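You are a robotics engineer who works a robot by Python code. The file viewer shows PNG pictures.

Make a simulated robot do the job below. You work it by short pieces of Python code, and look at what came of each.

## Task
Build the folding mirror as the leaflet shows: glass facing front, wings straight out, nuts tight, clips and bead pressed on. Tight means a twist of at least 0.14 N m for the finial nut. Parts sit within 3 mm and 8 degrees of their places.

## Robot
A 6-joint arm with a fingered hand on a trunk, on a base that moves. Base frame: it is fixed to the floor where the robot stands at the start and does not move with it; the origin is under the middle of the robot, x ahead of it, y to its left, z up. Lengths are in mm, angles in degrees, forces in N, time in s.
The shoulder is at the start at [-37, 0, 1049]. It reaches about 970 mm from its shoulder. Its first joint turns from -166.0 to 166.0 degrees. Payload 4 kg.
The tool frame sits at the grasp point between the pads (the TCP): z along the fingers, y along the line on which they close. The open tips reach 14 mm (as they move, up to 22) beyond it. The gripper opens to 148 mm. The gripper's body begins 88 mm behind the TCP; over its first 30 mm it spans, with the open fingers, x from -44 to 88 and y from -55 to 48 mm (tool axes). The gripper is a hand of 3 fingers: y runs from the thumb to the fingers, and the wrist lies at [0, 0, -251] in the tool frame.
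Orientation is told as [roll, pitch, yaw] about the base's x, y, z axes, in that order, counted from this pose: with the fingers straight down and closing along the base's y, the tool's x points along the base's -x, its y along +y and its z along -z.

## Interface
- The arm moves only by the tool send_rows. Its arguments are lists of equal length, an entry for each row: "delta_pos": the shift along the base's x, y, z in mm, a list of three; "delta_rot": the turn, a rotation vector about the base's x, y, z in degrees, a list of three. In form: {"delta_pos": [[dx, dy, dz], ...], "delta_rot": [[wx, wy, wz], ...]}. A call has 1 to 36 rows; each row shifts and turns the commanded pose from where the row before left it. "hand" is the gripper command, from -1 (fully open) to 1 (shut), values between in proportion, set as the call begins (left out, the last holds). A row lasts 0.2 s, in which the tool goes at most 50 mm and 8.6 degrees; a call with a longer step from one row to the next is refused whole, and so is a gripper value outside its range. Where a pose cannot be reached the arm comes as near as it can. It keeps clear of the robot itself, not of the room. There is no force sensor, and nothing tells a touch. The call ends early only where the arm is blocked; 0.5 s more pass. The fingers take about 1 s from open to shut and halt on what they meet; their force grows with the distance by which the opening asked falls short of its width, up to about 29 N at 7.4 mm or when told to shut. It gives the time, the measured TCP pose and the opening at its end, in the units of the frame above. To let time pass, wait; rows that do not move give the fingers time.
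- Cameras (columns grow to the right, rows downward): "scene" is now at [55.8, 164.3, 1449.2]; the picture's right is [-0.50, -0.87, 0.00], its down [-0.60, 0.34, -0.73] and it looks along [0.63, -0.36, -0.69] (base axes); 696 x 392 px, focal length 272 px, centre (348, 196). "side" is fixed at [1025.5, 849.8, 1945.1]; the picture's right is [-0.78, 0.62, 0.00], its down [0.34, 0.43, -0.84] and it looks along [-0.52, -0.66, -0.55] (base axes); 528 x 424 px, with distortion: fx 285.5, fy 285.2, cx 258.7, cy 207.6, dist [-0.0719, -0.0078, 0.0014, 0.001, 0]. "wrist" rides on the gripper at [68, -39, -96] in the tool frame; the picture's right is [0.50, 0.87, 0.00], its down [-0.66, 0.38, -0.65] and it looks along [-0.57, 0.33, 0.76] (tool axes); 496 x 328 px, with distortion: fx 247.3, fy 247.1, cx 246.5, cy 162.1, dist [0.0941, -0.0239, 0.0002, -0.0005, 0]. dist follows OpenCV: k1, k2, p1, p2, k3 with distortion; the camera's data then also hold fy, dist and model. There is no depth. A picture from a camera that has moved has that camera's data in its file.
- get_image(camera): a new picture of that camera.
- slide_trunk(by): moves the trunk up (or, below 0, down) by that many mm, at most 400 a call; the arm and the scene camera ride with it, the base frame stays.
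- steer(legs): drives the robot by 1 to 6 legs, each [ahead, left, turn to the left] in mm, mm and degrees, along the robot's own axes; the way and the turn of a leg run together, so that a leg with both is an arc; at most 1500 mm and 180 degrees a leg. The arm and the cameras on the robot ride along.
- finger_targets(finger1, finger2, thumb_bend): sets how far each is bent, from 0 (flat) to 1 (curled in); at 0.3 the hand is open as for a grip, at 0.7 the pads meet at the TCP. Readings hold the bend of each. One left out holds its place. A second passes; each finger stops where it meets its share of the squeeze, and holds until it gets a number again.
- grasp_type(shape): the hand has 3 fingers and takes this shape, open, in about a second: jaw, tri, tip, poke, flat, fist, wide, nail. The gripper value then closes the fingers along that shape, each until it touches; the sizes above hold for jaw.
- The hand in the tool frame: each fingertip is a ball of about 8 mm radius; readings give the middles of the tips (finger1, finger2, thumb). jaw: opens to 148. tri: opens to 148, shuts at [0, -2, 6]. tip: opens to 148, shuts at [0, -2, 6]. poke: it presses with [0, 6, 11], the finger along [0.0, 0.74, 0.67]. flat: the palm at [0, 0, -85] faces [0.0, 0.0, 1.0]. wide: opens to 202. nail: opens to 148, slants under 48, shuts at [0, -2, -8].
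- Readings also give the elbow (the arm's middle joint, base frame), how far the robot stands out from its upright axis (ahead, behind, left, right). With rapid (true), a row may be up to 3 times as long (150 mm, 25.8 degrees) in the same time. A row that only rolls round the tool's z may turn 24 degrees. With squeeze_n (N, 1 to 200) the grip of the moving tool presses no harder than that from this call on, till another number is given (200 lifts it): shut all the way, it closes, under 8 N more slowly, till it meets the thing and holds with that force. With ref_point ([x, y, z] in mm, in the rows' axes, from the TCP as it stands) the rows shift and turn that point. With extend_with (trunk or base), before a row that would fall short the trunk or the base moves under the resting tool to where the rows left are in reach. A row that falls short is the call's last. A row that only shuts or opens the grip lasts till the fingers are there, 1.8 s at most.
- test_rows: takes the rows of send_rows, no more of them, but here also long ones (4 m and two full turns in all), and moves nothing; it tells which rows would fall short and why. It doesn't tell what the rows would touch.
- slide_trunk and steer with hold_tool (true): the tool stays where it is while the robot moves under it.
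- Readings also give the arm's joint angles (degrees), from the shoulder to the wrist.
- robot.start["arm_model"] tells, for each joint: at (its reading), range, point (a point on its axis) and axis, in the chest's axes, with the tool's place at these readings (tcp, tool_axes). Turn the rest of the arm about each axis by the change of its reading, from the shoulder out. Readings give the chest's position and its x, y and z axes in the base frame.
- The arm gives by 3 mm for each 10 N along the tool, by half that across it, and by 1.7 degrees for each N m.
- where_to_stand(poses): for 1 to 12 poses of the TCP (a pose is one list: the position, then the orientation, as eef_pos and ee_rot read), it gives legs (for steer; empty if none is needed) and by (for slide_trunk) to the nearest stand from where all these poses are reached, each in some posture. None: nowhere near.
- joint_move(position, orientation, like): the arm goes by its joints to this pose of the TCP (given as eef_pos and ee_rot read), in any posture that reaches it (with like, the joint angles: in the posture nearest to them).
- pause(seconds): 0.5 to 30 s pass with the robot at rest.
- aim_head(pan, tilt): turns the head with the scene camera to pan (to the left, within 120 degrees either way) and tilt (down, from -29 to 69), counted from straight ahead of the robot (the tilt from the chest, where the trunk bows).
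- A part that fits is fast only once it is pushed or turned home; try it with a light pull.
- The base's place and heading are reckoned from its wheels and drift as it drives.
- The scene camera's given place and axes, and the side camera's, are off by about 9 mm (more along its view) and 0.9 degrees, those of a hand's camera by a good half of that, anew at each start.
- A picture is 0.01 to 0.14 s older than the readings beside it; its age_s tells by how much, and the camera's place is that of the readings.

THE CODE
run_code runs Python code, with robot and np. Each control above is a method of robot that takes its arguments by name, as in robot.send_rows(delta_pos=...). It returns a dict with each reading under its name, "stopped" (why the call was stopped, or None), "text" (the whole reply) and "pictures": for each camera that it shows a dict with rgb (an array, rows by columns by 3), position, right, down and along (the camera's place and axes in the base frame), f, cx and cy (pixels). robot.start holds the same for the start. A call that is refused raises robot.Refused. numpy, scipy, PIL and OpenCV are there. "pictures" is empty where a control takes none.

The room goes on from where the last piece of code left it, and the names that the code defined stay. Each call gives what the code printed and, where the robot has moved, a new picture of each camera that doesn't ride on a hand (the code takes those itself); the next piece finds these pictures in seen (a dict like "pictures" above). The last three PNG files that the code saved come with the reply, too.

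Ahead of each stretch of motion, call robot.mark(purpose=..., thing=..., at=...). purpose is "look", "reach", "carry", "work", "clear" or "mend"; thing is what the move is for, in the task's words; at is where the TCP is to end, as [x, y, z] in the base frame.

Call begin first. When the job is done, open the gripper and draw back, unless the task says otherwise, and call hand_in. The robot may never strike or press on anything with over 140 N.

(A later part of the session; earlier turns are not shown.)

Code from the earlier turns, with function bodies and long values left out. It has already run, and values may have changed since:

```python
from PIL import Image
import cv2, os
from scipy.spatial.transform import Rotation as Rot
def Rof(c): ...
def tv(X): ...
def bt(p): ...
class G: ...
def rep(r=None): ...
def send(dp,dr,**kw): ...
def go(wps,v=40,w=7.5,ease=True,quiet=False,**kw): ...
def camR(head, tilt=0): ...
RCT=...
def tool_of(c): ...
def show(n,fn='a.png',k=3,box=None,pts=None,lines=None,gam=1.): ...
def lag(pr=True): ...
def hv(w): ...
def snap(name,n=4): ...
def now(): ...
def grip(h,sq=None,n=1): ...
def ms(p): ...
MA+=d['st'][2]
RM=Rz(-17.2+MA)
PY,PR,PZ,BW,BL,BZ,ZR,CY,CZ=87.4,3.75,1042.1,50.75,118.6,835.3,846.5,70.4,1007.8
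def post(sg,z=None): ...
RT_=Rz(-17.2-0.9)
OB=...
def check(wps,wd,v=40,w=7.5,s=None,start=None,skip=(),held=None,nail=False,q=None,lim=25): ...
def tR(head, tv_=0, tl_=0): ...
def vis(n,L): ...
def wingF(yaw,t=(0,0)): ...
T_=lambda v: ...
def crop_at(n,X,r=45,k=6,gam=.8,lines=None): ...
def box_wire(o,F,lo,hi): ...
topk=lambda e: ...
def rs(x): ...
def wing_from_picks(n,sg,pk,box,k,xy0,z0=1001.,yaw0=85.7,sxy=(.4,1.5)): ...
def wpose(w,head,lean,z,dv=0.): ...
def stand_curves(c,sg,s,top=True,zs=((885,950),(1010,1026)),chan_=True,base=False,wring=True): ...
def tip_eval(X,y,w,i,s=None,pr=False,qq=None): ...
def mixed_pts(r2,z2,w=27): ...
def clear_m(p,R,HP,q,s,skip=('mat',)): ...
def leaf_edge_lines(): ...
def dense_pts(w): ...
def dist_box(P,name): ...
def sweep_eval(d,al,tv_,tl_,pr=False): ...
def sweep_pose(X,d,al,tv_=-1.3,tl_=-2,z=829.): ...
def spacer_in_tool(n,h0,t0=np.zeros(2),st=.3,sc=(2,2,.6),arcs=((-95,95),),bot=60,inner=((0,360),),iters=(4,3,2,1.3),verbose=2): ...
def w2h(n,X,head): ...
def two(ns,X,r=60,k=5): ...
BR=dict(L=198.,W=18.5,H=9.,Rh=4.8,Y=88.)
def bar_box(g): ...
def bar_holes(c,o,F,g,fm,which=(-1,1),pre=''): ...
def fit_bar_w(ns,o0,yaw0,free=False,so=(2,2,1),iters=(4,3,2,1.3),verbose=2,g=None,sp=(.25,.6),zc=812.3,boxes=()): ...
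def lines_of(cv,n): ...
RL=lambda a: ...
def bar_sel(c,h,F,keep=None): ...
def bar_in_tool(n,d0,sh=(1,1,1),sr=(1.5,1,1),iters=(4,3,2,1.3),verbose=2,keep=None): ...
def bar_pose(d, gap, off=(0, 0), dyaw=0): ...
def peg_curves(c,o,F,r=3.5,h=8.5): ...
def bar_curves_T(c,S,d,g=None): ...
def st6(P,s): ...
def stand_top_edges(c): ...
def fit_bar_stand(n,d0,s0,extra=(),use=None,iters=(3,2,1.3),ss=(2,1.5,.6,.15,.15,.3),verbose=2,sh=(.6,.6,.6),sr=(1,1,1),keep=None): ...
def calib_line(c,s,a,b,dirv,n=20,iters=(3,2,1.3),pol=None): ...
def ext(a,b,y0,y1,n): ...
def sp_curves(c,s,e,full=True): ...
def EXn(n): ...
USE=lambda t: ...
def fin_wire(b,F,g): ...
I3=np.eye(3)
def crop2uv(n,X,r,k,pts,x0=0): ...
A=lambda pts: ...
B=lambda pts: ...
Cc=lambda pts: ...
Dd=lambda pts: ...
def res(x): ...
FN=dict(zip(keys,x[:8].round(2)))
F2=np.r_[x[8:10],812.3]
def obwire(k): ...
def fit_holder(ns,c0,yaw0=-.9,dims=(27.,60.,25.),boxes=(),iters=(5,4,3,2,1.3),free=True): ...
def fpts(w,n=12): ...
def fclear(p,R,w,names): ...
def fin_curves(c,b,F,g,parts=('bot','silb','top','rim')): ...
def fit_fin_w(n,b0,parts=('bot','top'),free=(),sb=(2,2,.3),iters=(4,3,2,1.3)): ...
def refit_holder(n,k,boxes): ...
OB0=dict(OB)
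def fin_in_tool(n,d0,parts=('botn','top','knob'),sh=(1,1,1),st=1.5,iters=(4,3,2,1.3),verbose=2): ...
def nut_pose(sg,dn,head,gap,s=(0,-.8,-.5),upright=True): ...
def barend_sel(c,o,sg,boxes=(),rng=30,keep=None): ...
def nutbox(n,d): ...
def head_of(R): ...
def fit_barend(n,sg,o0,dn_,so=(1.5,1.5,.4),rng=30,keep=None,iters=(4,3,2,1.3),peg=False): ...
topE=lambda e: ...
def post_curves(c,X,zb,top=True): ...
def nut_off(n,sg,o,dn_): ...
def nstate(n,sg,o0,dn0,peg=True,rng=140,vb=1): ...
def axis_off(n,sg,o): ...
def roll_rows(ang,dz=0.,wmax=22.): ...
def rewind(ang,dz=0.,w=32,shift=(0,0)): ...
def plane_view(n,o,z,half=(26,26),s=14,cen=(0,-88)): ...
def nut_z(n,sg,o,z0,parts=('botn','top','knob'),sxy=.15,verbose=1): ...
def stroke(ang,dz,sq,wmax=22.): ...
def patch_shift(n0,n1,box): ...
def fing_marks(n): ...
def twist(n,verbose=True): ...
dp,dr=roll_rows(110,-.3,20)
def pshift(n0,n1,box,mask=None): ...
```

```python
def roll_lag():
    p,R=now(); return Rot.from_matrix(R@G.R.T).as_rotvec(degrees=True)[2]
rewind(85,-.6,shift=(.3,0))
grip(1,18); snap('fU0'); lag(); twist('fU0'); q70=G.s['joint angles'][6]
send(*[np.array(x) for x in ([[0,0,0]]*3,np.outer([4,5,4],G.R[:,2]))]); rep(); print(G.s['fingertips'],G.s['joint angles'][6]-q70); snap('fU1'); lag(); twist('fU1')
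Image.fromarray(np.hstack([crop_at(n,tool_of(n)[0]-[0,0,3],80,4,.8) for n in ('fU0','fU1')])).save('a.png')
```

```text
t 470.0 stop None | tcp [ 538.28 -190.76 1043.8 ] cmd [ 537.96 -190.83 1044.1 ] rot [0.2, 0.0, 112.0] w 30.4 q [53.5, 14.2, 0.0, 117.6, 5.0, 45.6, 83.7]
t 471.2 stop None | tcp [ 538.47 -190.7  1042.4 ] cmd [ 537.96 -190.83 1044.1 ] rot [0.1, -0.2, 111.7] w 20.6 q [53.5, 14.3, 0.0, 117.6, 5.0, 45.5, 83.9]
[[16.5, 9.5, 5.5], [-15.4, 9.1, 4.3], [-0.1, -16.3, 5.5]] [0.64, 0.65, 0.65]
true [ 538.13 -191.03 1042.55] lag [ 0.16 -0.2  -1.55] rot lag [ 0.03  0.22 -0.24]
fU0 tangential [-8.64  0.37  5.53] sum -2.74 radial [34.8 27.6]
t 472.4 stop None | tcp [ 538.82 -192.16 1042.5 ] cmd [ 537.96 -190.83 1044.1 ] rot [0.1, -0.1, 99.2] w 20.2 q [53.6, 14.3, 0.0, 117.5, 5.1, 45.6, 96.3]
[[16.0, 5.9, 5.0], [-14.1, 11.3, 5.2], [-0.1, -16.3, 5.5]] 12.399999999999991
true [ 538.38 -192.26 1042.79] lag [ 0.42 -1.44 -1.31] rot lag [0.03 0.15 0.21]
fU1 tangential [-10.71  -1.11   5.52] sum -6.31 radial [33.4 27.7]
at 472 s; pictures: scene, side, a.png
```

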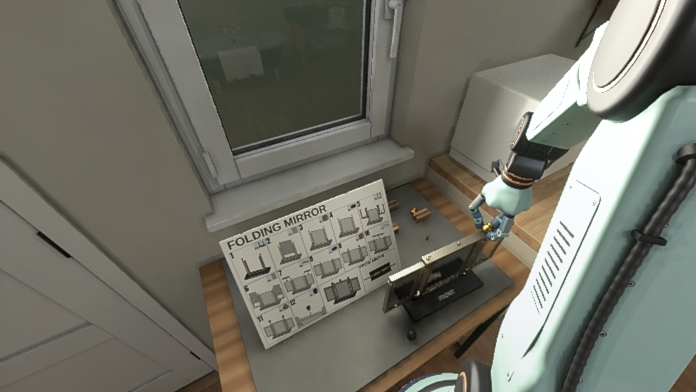

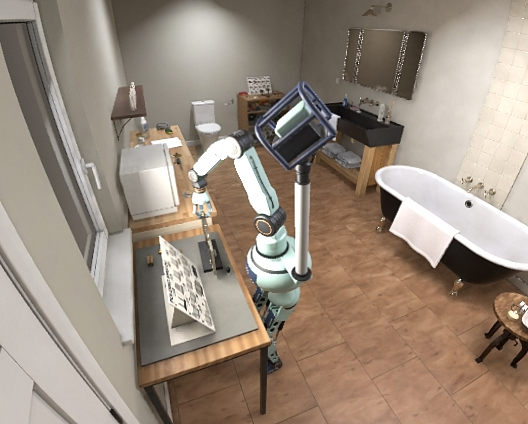

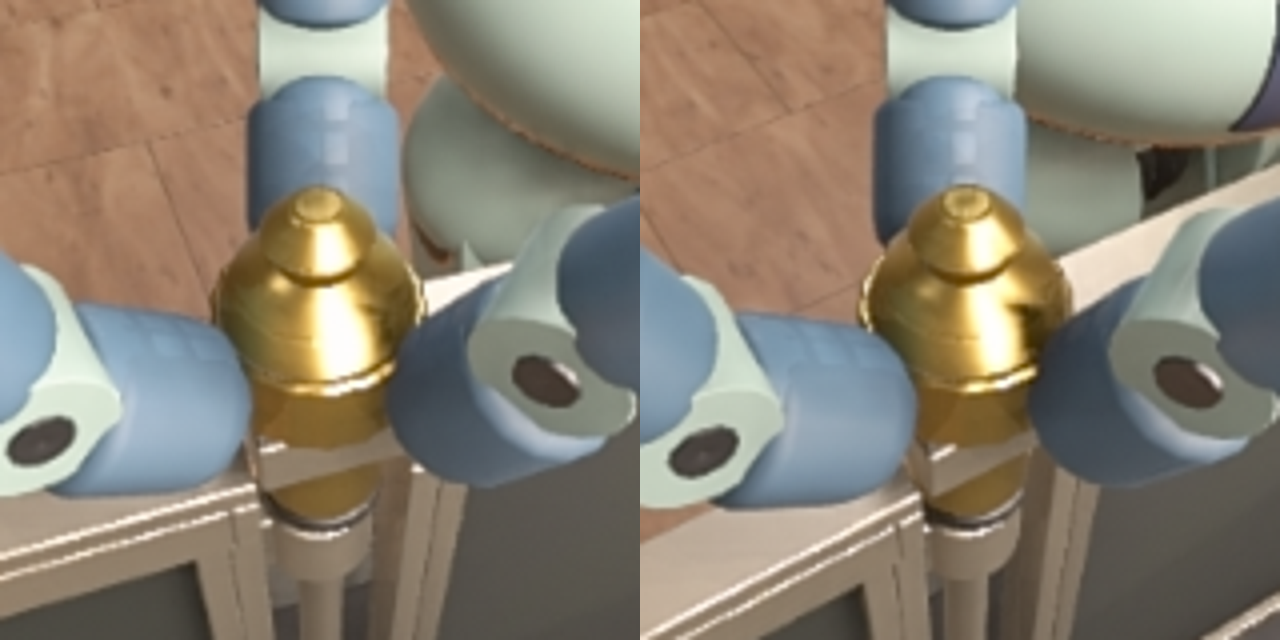

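```python
send(*[np.array(x) for x in ([[0,0,0]]*3,np.outer([5,5,5],G.R[:,2]))]); rep(); print(G.s['fingertips'],G.s['joint angles'][6]-q70); snap('fU2'); lag(); twist('fU2')
Image.fromarray(np.hstack([crop_at(n,tool_of(n)[0]-[0,0,3],80,4,.8) for n in ('fU1','fU2')])).save('a.png')
show('fU2','b.png',k=2,gam=.8,lines=vis('fU2',box_wire(ms((0,.5,1028.2)),wingF(MA+90),*bar_box(BR))+[ms([[x,y,BZ] for x,y in((-BW,-BL),(BW,-BL),(BW,0),(BW,BL))])]))
```

```text
t 473.4 stop None | tcp [ 539.33 -192.11 1042.5 ] cmd [ 537.96 -190.83 1044.1 ] rot [0.0, -0.2, 84.5] w 19.5 q [53.6, 14.4, 0.0, 117.5, 5.2, 45.7, 111.0]
[[16.5, 4.3, 5.3], [-13.2, 13.4, 5.5], [-0.1, -16.1, 4.8]] 27.099999999999994
true [ 539.12 -191.89 1042.84] lag [ 1.16 -1.06 -1.26] rot lag [0.1  0.07 0.5 ]
fU2 tangential [-11.56  -3.55   5.49] sum -9.62 radial [33.2 26.9]
at 473 s; pictures: scene, side, a.png, b.png
```

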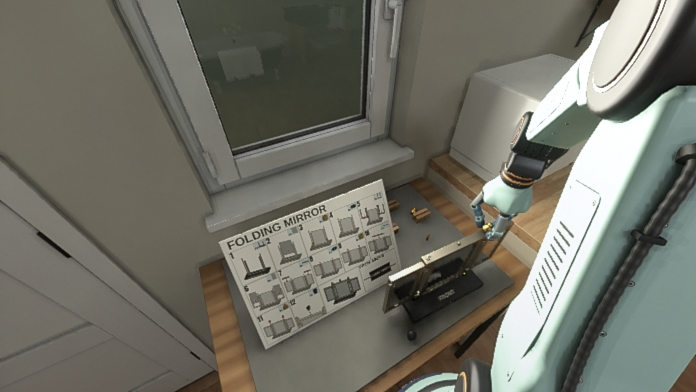

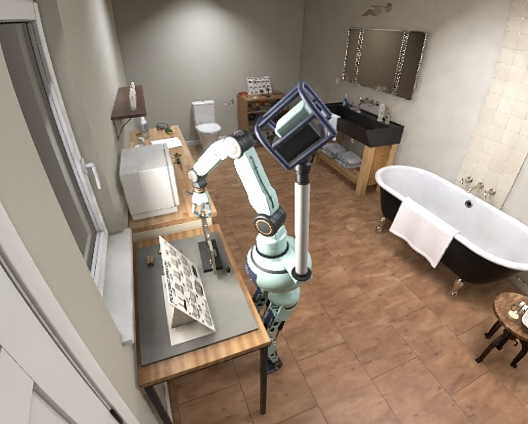

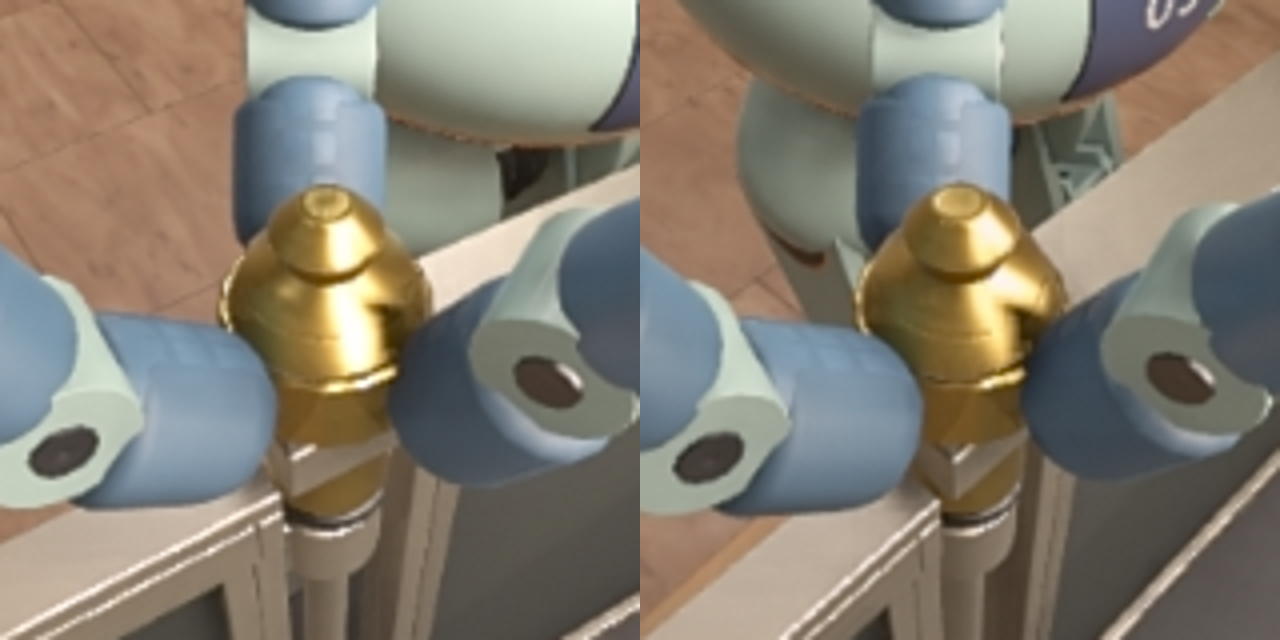

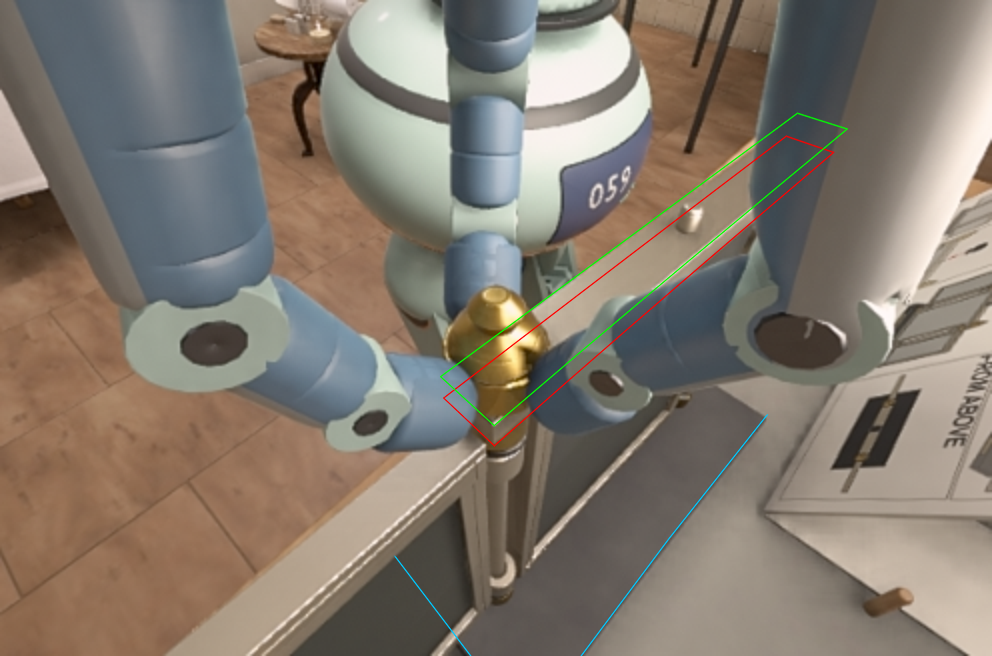

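```python
def lagavg(n=6):
    v=[];q=[]
    for i in range(n):
        p,R=now(); v.append(Rot.from_matrix(R@G.R.T).as_rotvec(degrees=True)[2])
    return np.mean(v)
def cam_yaw(n): 
    R=Rof(G.pics[n]).T@RCT; return Rot.from_matrix(R@G.R.T).as_rotvec(degrees=True)
print('loaded',lagavg(2),G.s['joint angles'],G.s['ee_rot'])
robot.mark(purpose='clear',thing='finial nut',at=(G.p+[0,0,40]).tolist())
grip(hv(36),18); snap('fV'); lag(); print('released',lagavg(2),G.s['joint angles'],G.s['ee_rot'])
for nm,box in dict(body=(270,60,330,110),floor=(130,20,200,100),leaf=(400,190,480,255),peg=(430,285,465,315)).items(): print(nm,pshift('fU2','fV',box))
show('fV','a.png',k=3,gam=.8)
```

```text
loaded 0.5001542896643706 [53.6, 14.4, 0.0, 117.5, 5.2, 45.7, 111.0] [0.0, -0.2, 84.5]
t 474.5 stop None | tcp [ 538.88 -190.99 1043.4 ] cmd [ 537.96 -190.83 1044.1 ] rot [0.1, -0.1, 84.1] w 36.5 q [53.5, 14.3, 0.0, 117.4, 5.2, 45.8, 111.5]
[[23.4, 12.6, 6.3], [-22.2, 13.4, 5.7], [0.3, -26.4, 6.0]] [0.6, 0.6, 0.6]
true [ 538.7  -190.74 1043.89] lag [ 0.74  0.08 -0.21] rot lag [0.1  0.09 0.09]
released 0.09087065239263184 [53.5, 14.3, 0.0, 117.4, 5.2, 45.8, 111.5] [0.1, -0.1, 84.1]
body (array([-1.62,  0.31]), np.float32(0.043217))
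floor (array([-1.75,  0.62]), np.float32(0.054524418))
leaf (array([-2.38,  0.12]), np.float32(0.16757612))
peg (array([-1.69, -0.75]), np.float32(0.03406513))
at 475 s; pictures: scene, side, a.png
```

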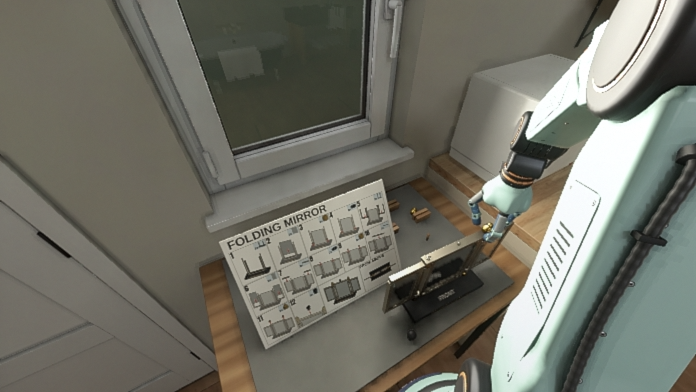

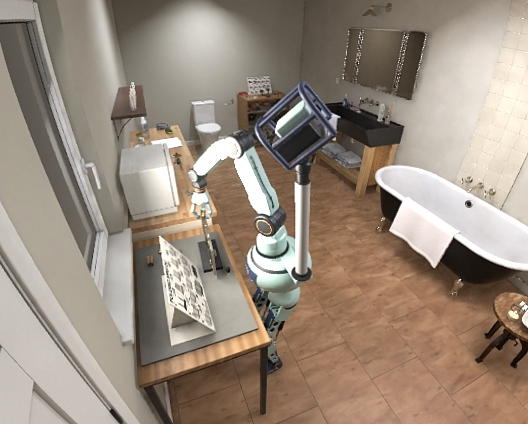

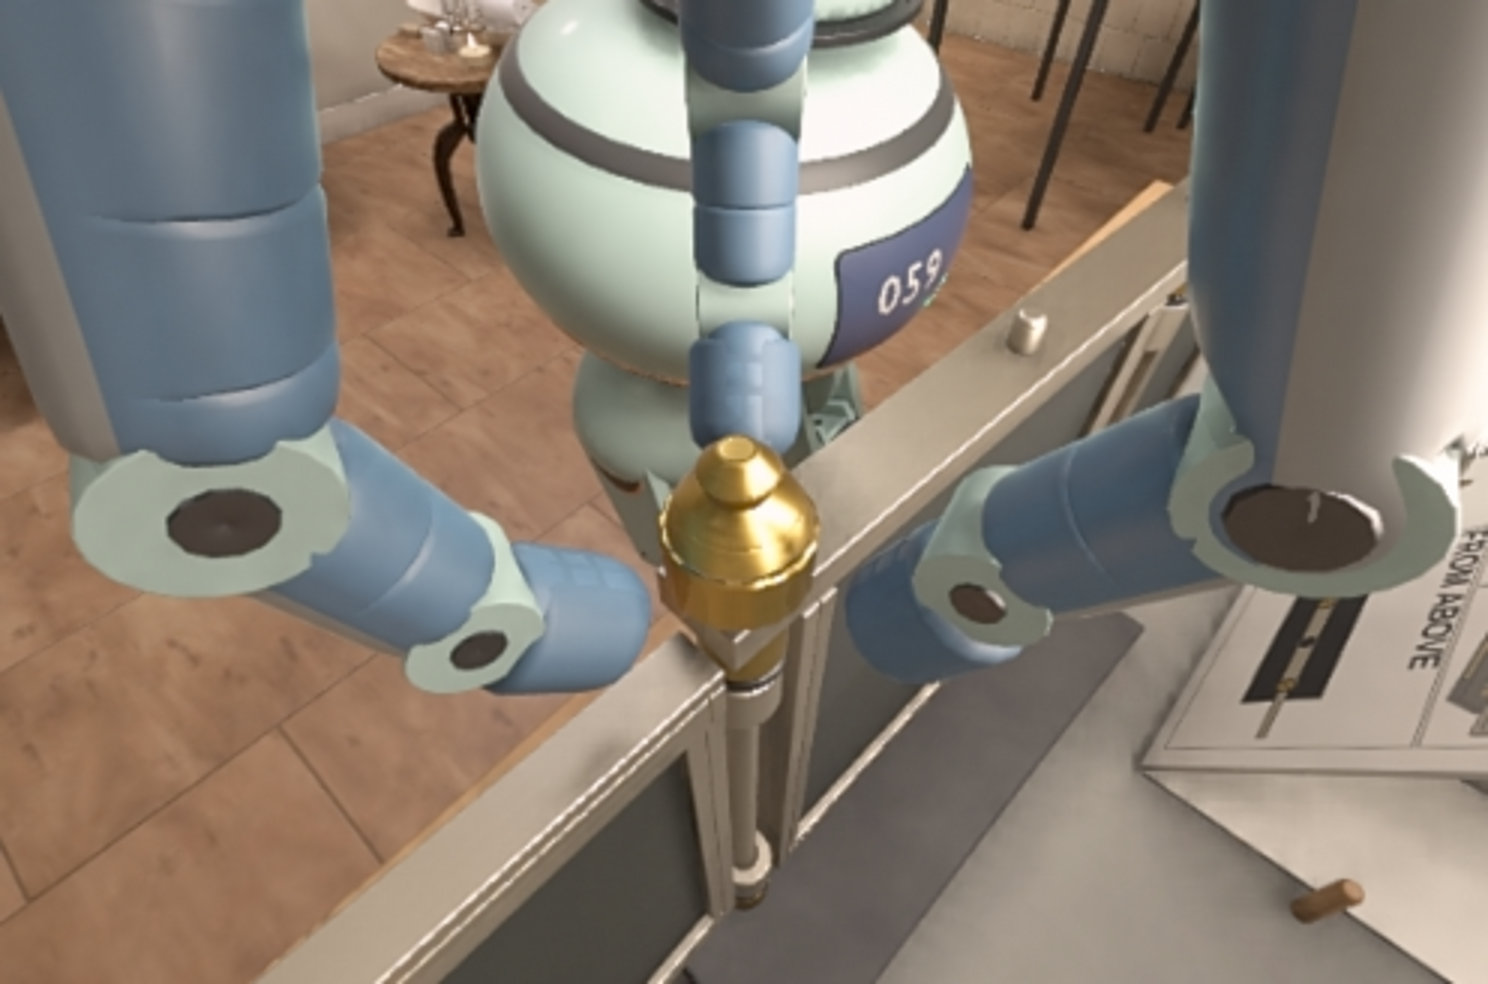

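```python
OB['nutR']=('nutR',post(-1,1042.6),RM,np.array([13,13,14.5]))
df2,cv=fit_fin_w('fA',F2+T_((.7,1.,0)),parts=('top',),sb=(1.5,1.5,.2)); F2=df2['b'].copy(); F2[2]=812.3; OB['fin2']=('fin2',F2+[0,0,14],RT_,np.array([12.6,12.6,14.5]))
OB['stand1']=OB0['stand1']; OB['standC']=OB0['standC']
R2=tR(-70,0,0); X2=tv(F2); u=lambda a: np.array([np.cos(np.radians(a)),np.sin(np.radians(a)),0])
tip0=X2+24.5*u(-100); C0=tip0-42*u(-70); C0[2]=828.8; print(X2,tip0,C0)
names=('stand1','stand2','standC','peg2')
print('start',fclear(bt(C0),R2,68,names),'end',fclear(bt(C0+[0,41,0]),R2,68,names),'grasp',fclear(bt((812,-196,828)),R2,34,names))
Ra=G.R.copy()
def headR(h): return camR(h,0)
h0=head_of(G.R)-360; print(h0)
W=[(G.p+[0,0,38],None,18),(bt((600,-205,1092)),headR(h0+45)),(bt((720,-215,1020)),headR(h0+105)),(bt(C0+[-4,0,110]),headR(-80)),(bt(C0+[0,0,55]),R2,25),(bt(C0+[0,0,34]),R2,15)]
check(W,68,w=8.3,lim=35,skip=('nutR',))
```

```text
cost 2.5 b [ 701.26 -462.16  812.31]+-[0.09 0.2  0.2 ]
  top:-0.16/0.16(n14,S25)
[ 806.57 -234.13  812.31]
[ 806.57 -234.13  812.3 ] [ 802.31 -258.25  812.3 ] [ 787.95 -218.79  828.8 ]
start [ 44.85   3.    20.4  140.63] end [ 17.74   2.36  21.83 101.49] grasp [ 46.76  11.41   6.4  132.51]
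-228.8000000000012
   fin2:10.4 finger@[788.0, -219.0, 863.0]; wR:11.7 finger@[538.0, -191.0, 1044.0]; bar:12.9 finger@[538.0, -191.0, 1044.0]; stand2:13.3 finger@[788.0, -219.0, 863.0]; mirror:21.7 finger@[538.0, -191.0, 1044.0]; post-1:26.6 finger@[538.0, -191.0, 1044.0]; standC:33.6 finger@[788.0, -219.0, 863.0]
   q end [ 35.  56.   0.  74.   4.  47. -28.]
at 475 s; pictures: none, as the robot has not moved
```

```python
names=('stand1','stand2','standC','peg1')
print('start',fclear(bt(C0),R2,68,names),'end',fclear(bt(C0+[0,41,0]),R2,68,names))
go([(G.p+[0,0,36],None,16),(G.p+T_((22,-5,46)),headR(h0+16),22)],w=8.3)
robot.mark(purpose='reach',thing='finial nut',at=bt(C0).tolist())
go(W[1:],v=40,w=8.3,hand=hv(68),squeeze_n=15)
print(G.s['fingertips'],G.s['bend'])
snap('gA'); lag()
show('gA','a.png',k=3,gam=.8,lines=vis('gA',fin_wire(F2,I3,FN)+obwire('stand2')+obwire('standC')))
```

```text
start [44.85  3.   20.4  25.84] end [17.74  2.36 21.83 31.5 ]
t 476.1 stop None | tcp [ 560.73 -197.   1088.7 ] cmd [ 559.96 -195.83 1090.1 ] rot [0.1, 0.1, 100.1] w 36.5 q [51.9, 12.4, 0.0, 111.0, 4.4, 53.8, 98.0]
t 480.9 stop None | tcp [ 788.23 -218.38  863.  ] cmd [ 787.95 -218.79  862.8 ] rot [-0.2, 0.0, -117.1] w 67.7 q [35.2, 55.7, 0.0, 73.4, 3.5, 47.3, -27.8]
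[[36.9, 21.1, 6.1], [-36.4, 20.9, 6.4], [0.0, -41.0, 6.0]] [0.52, 0.52, 0.52]
true [ 788.31 -219.5   861.86] lag [ 0.36 -0.71 -0.94] rot lag [ 0.08  0.16 -0.1 ]
at 481 s; pictures: scene, side, a.png
```

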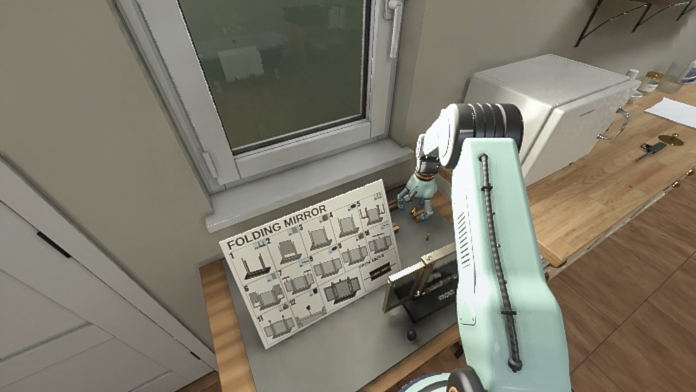

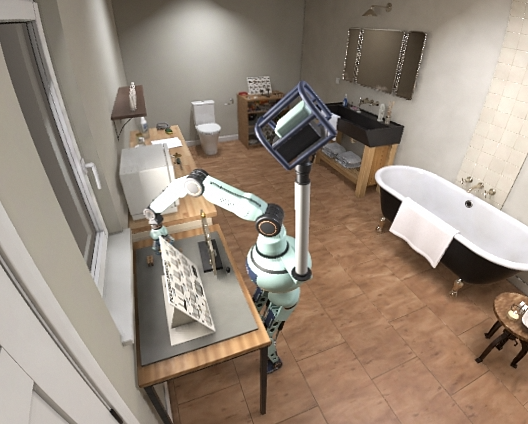

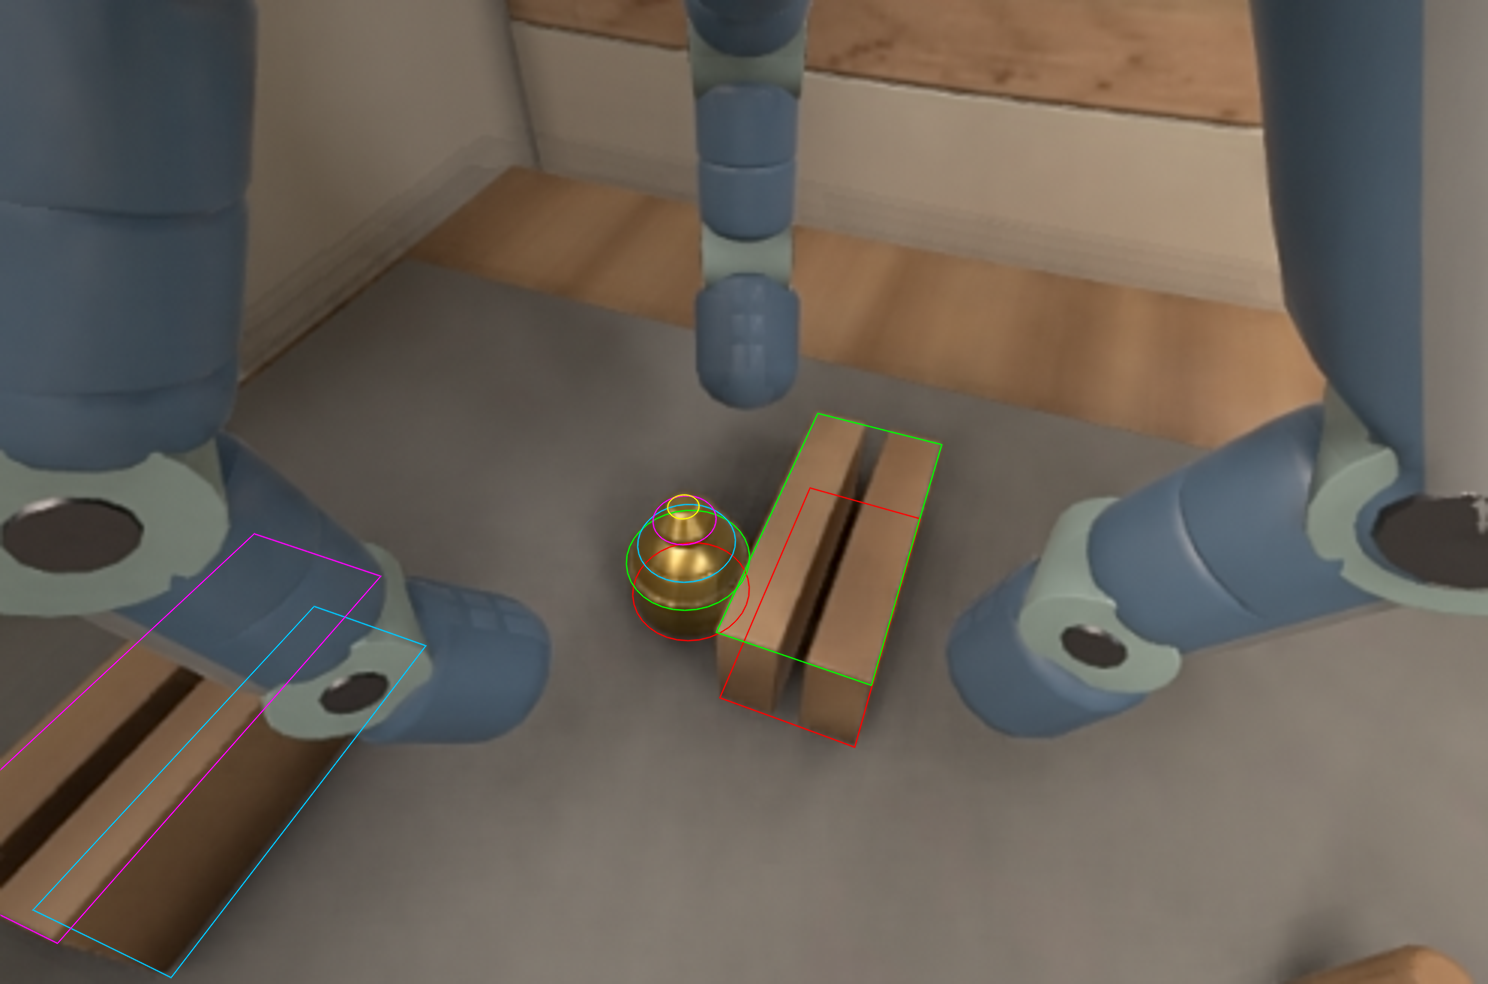

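```python
df2,cv=fit_fin_w('gA',F2,parts=('botn','top'),sb=(1.5,1.5,.2)); F2=df2['b'].copy(); F2[2]=812.3; OB['fin2']=('fin2',F2+[0,0,14],RT_,np.array([12.6,12.6,14.5]))
OB['stand2'],cv2__=refit_holder('gA','stand2',[OB['fin2'][1:]])
X2=tv(F2); tip0=X2+25.5*u(-99); C0=tip0-42*u(-70); C0[2]=828.6; print(X2,tip0,C0,fclear(bt(C0),R2,68,names))
dd=bt(C0)-now()[0]
go([(G.p+dd*[1,1,.3],None),(G.p+dd+[0,0,14],None),(G.p+dd,None,6)],v=11)
snap('gB'); lag(); print(G.s['fingertips'])
df2,cv=fit_fin_w('gB',F2,parts=('botn','top'),sb=(1.5,1.5,.2)); hB,cvh=refit_holder('gB','stand2',[OB['fin2'][1:]])
pT,RT=tool_of('gB'); print('tip',tv(pT+RT@np.array(G.s['fingertips'][1])))
show('gB','a.png',k=4,gam=.8,box=(130,60,390,280),lines=cv+cvh)
```

```text
cost 12.3 b [ 701.23 -462.74  812.29]+-[0.17 0.17 0.19]
  bot:0.04/0.17(n8,S14); top:0.21/0.32(n19,S28)
[ 806.71 -234.69  812.29]
cost 14.6 o [ 670.55 -461.01  825.27]+-[0.05 0.12 0.18]
  x:-y+z:-0.10/0.14(n9,S32); x:+y-z:-0.02/0.10(n11,S17); x:+y+z:0.01/0.06(n10,S54); y:-z-x:-0.00/0.08(n24,S57); y:+z-x:0.14/0.16(n24,S55); y:+z+x:-0.20/0.20(n24,S66); z:-x-y:0.10/0.10(n10,S45); z:-x+y:-0.02/0.10(n10,S21); z:+x+y:-0.06/0.19(n10,S27)
stand2 [ 776.89 -242.11  825.27]
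[ 806.71 -234.69  812.3 ] [ 802.72 -259.87  812.3 ] [ 788.36 -220.41  828.6 ] [46.37  3.35 19.93 26.57]
t 482.4 stop None | tcp [ 788.84 -220.7   827.8 ] cmd [ 787.99 -219.7   829.54] rot [-0.1, 0.0, -117.2] w 67.7 q [35.1, 59.4, 0.0, 72.0, 3.7, 45.1, -27.8]
true [ 788.59 -220.9   828.48] lag [ 0.59 -1.21 -1.06] rot lag [ 0.05  0.16 -0.17]
[[36.9, 21.1, 6.1], [-36.4, 20.9, 6.4], [0.0, -41.0, 6.0]]
cost 8.5 b [ 701.   -462.44  812.26]+-[0.16 0.19 0.18]
  bot:0.02/0.10(n8,S19); top:0.23/0.25(n18,S27)
[ 806.39 -234.47  812.26]
cost 15.3 o [ 670.29 -460.6   825.18]+-[0.04 0.11 0.12]
  x:-y+z:0.00/0.12(n10,S22); x:+y-z:0.10/0.17(n11,S22); x:+y+z:0.04/0.08(n10,S61); y:-z-x:0.05/0.09(n24,S46); y:+z-x:-0.04/0.08(n24,S46); y:+z+x:-0.10/0.19(n6,S31); y:+z+x:-0.08/0.09(n10,S83); z:-x-y:0.12/0.12(n10,S41); z:-x+y:-0.06/0.17(n10,S33); z:+x+y:-0.16/0.19(n10,S18)
stand2 [ 776.52 -241.79  825.18]
tip [ 802.85 -260.37  822.  ]
at 482 s; pictures: scene, side, a.png
```

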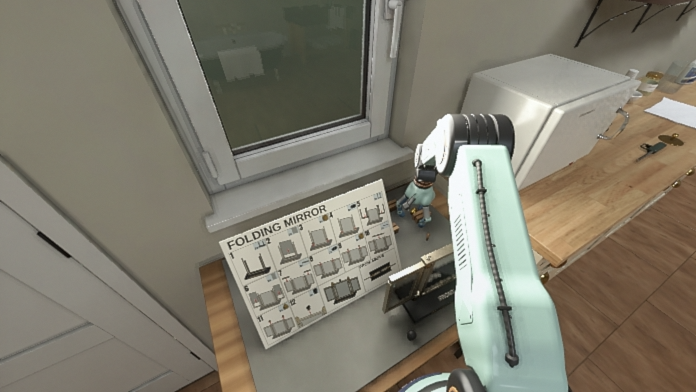

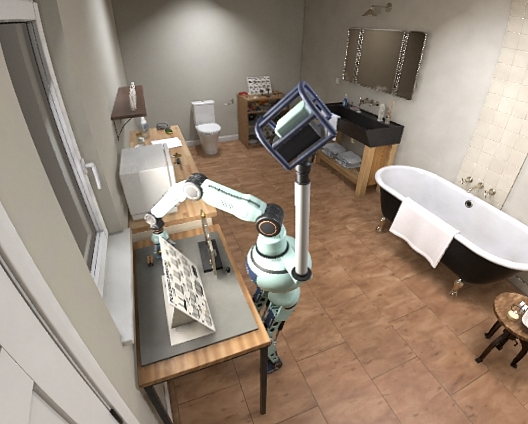

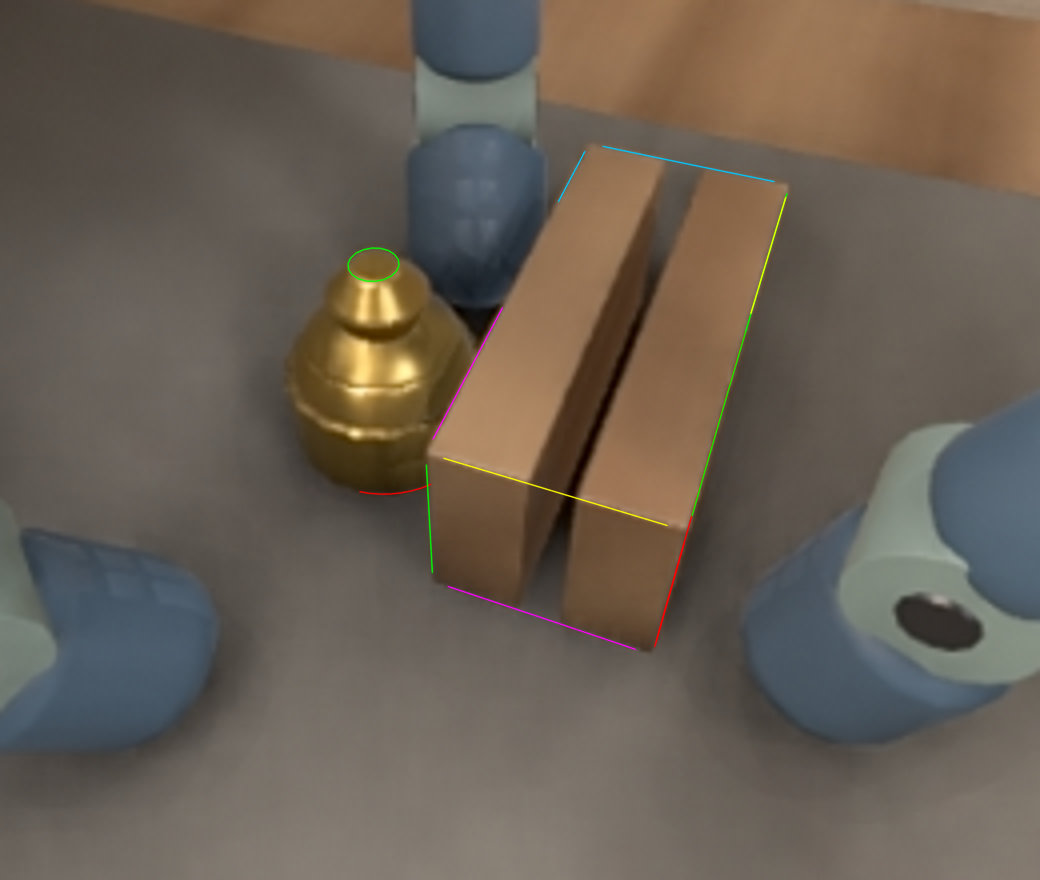

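```python
robot.mark(purpose='work',thing='finial nut',at=(G.p+T_((3,43,0))).tolist())
go([(G.p+T_((.8,25,0)),None)],v=4)
snap('gC'); lag(); print(G.s['fingertips'])
df2,cv=fit_fin_w('gC',df2['b']+T_((2.5,19,0)),parts=('botn','top'),sb=(3,3,.2),iters=(7,5,4,3,2,1.3))
pT,RT=tool_of('gC'); print('tip',tv(pT+RT@np.array(G.s['fingertips'][1])))
show('gC','a.png',k=4,gam=.8,box=(130,60,390,280),lines=cv+vis('gC',obwire('stand2')))
```

```text
t 484.4 stop None | tcp [ 788.73 -195.3   827.8 ] cmd [ 788.79 -194.7   829.54] rot [-0.1, 0.0, -117.2] w 67.7 q [33.1, 57.5, 0.0, 76.3, 3.6, 42.5, -25.9]
true [ 788.39 -195.5   828.29] lag [-0.4  -0.8  -1.24] rot lag [ 0.03  0.15 -0.2 ]
[[36.9, 21.1, 6.1], [-37.3, 21.2, 6.1], [0.0, -41.0, 6.0]]
cost 7.5 b [ 708.4  -446.    812.25]+-[0.18 0.2  0.18]
  bot:0.02/0.11(n8,S28); top:0.03/0.42(n18,S20)
[ 808.6  -216.58  812.25]
tip [ 802.77 -235.91  822.13]
at 484 s; pictures: scene, side, a.png
```

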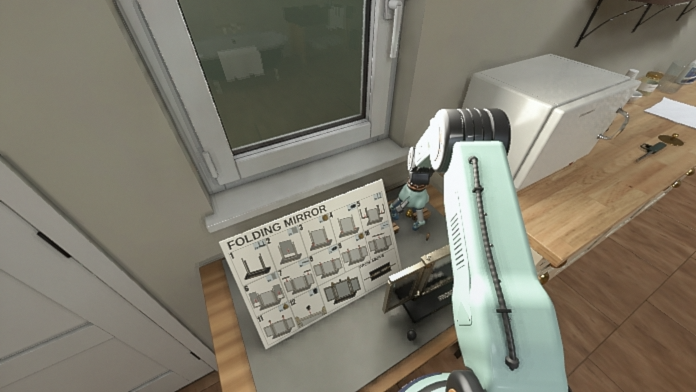

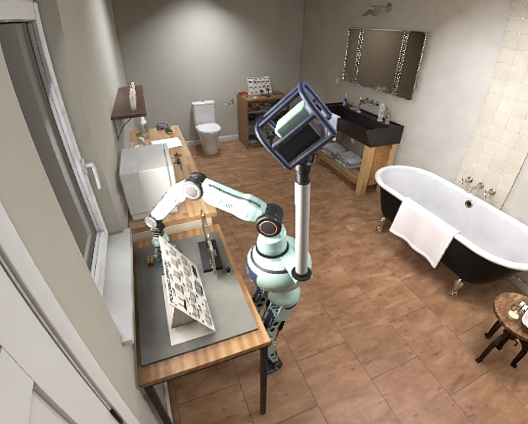

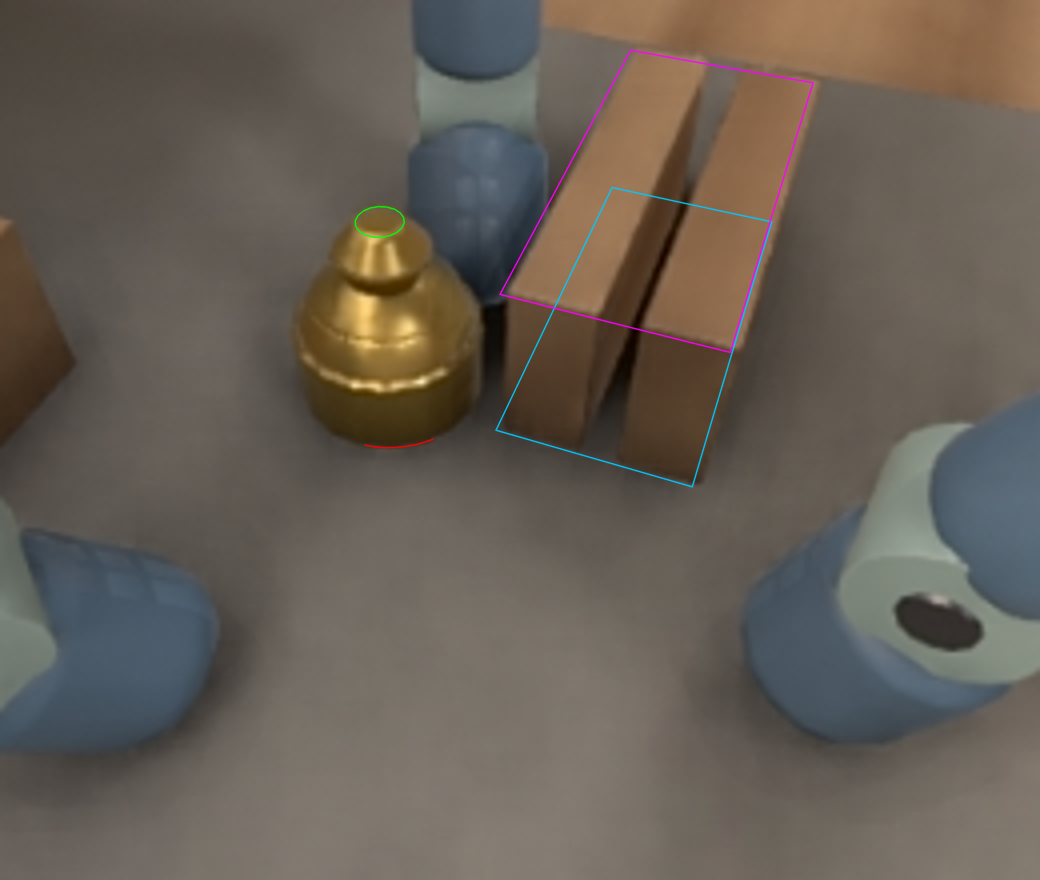

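```python
Xn=tv(df2['b']); Cn=Xn+21*u(112); Cn[2]=828.3; print(Cn,fclear(bt(Cn),R2,68,names),fclear(bt(Cn),R2,30,names))
dd=bt(Cn)-pT
robot.mark(purpose='reach',thing='finial nut',at=bt(Cn).tolist())
go([(G.p+dd*.45+T_((0,-2.5,0)),None),(G.p+dd,None)],v=5)
lag()
grip(hv(28),5)
snap('gD'); lag()
df2,cv=fit_fin_w('gD',bt((*(Cn[:2]+2*u(-70)[:2]),812.3)),parts=('botn','top'),sb=(3,3,.2),iters=(7,5,4,3,2,1.3))
pT,RT=tool_of('gD'); print('nut in tool',(df2['b']-pT)@RT)
show('gD','a.png',k=4,gam=.8,box=(130,60,390,280),lines=cv+vis('gD',obwire('stand2')))
```

```text
[ 800.74 -197.11  828.3 ] [39.31 13.32  8.12 36.84] [39.27  8.52 18.18 48.82]
t 485.7 stop None | tcp [ 801.73 -196.4   828.1 ] cmd [ 801.14 -196.31  829.54] rot [-0.1, 0.0, -117.2] w 67.7 q [32.6, 58.9, 0.0, 72.9, 3.4, 44.5, -25.2]
true [ 801.37 -196.44  828.23] lag [ 0.23 -0.13 -1.31] rot lag [ 0.06  0.12 -0.23]
t 487.5 stop None | tcp [ 801.98 -196.54  828.6 ] cmd [ 801.14 -196.31  829.54] rot [-0.1, 0.0, -117.2] w 29.0 q [32.6, 58.9, 0.0, 72.9, 3.5, 44.5, -25.2]
[[15.8, 8.1, 4.1], [-17.9, 10.0, 3.9], [-0.1, -17.0, 3.8]] [0.65, 0.64, 0.63]
true [ 801.59 -196.58  828.74] lag [ 0.45 -0.27 -0.8 ] rot lag [ 0.06  0.1  -0.22]
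cost 7.5 b [ 708.04 -427.21  812.25]+-[0.14 0.15 0.19]
  bot:0.07/0.13(n8,S37); top:0.33/0.41(n19,S21)
[ 802.71 -198.73  812.25]
nut in tool [-1.93  1.51 16.49]
at 488 s; pictures: scene, side, a.png
```

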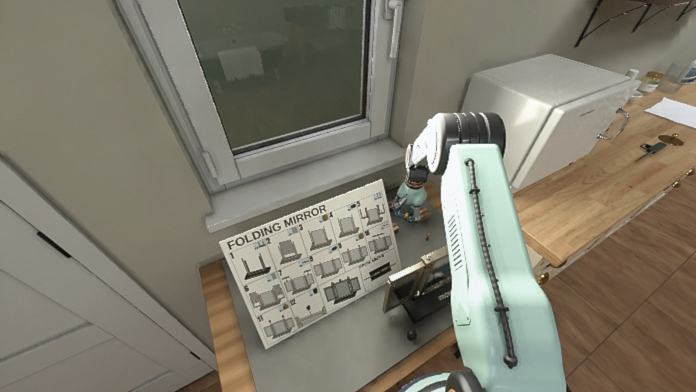

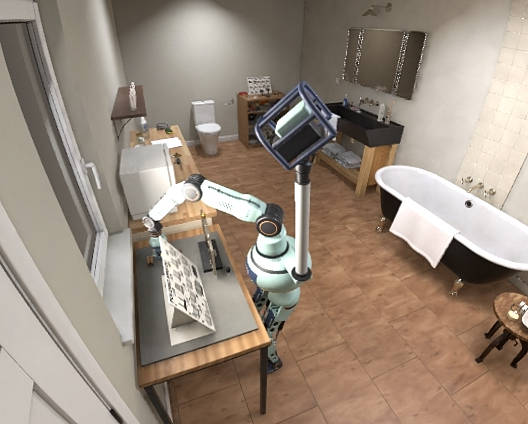

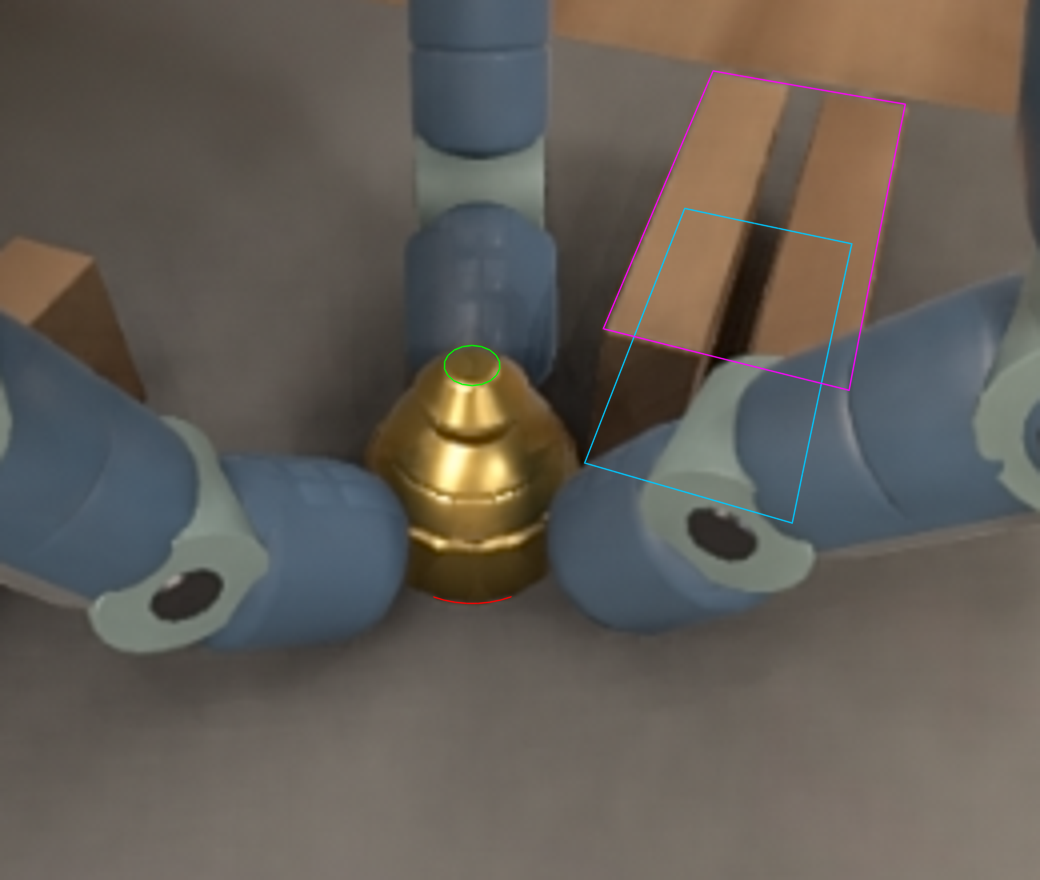

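```python
dd=df2['b']-pT; dd[2]=827.35-pT[2]; print(tv(dd))
send([[0,0,0],dd*.5,dd*.5],[[0,0,0]]*3,hand=hv(32),squeeze_n=15); rep(); print(G.s['fingertips'])
snap('gE'); lag()
df2,cv=fit_fin_w('gE',df2['b'],parts=('botn','top'),sb=(2,2,.2))
pT,RT=tool_of('gE'); print('nut in tool',(df2['b']-pT)@RT)
show('gE','a.png',k=4,gam=.8,box=(130,60,390,280),lines=cv)
```

```text
[ 1.12 -2.15 -1.39]
t 488.4 stop None | tcp [ 803.41 -199.45  827.  ] cmd [ 802.25 -198.46  828.15] rot [-0.1, 0.0, -117.2] w 31.1 q [32.7, 59.4, 0.0, 72.0, 3.5, 44.9, -25.3]
[[17.7, 8.7, 4.5], [-19.1, 10.3, 3.9], [0.4, -19.4, 3.8]]
true [ 802.82 -198.7   827.13] lag [ 0.57 -0.24 -1.02] rot lag [ 0.06  0.13 -0.19]
cost 9.4 b [ 708.27 -429.03  812.27]+-[0.17 0.15 0.18]
  bot:-0.03/0.09(n8,S36); top:0.24/0.40(n18,S25)
[ 803.47 -200.4   812.27]
nut in tool [-1.57  0.96 14.86]
at 489 s; pictures: scene, side, a.png
```

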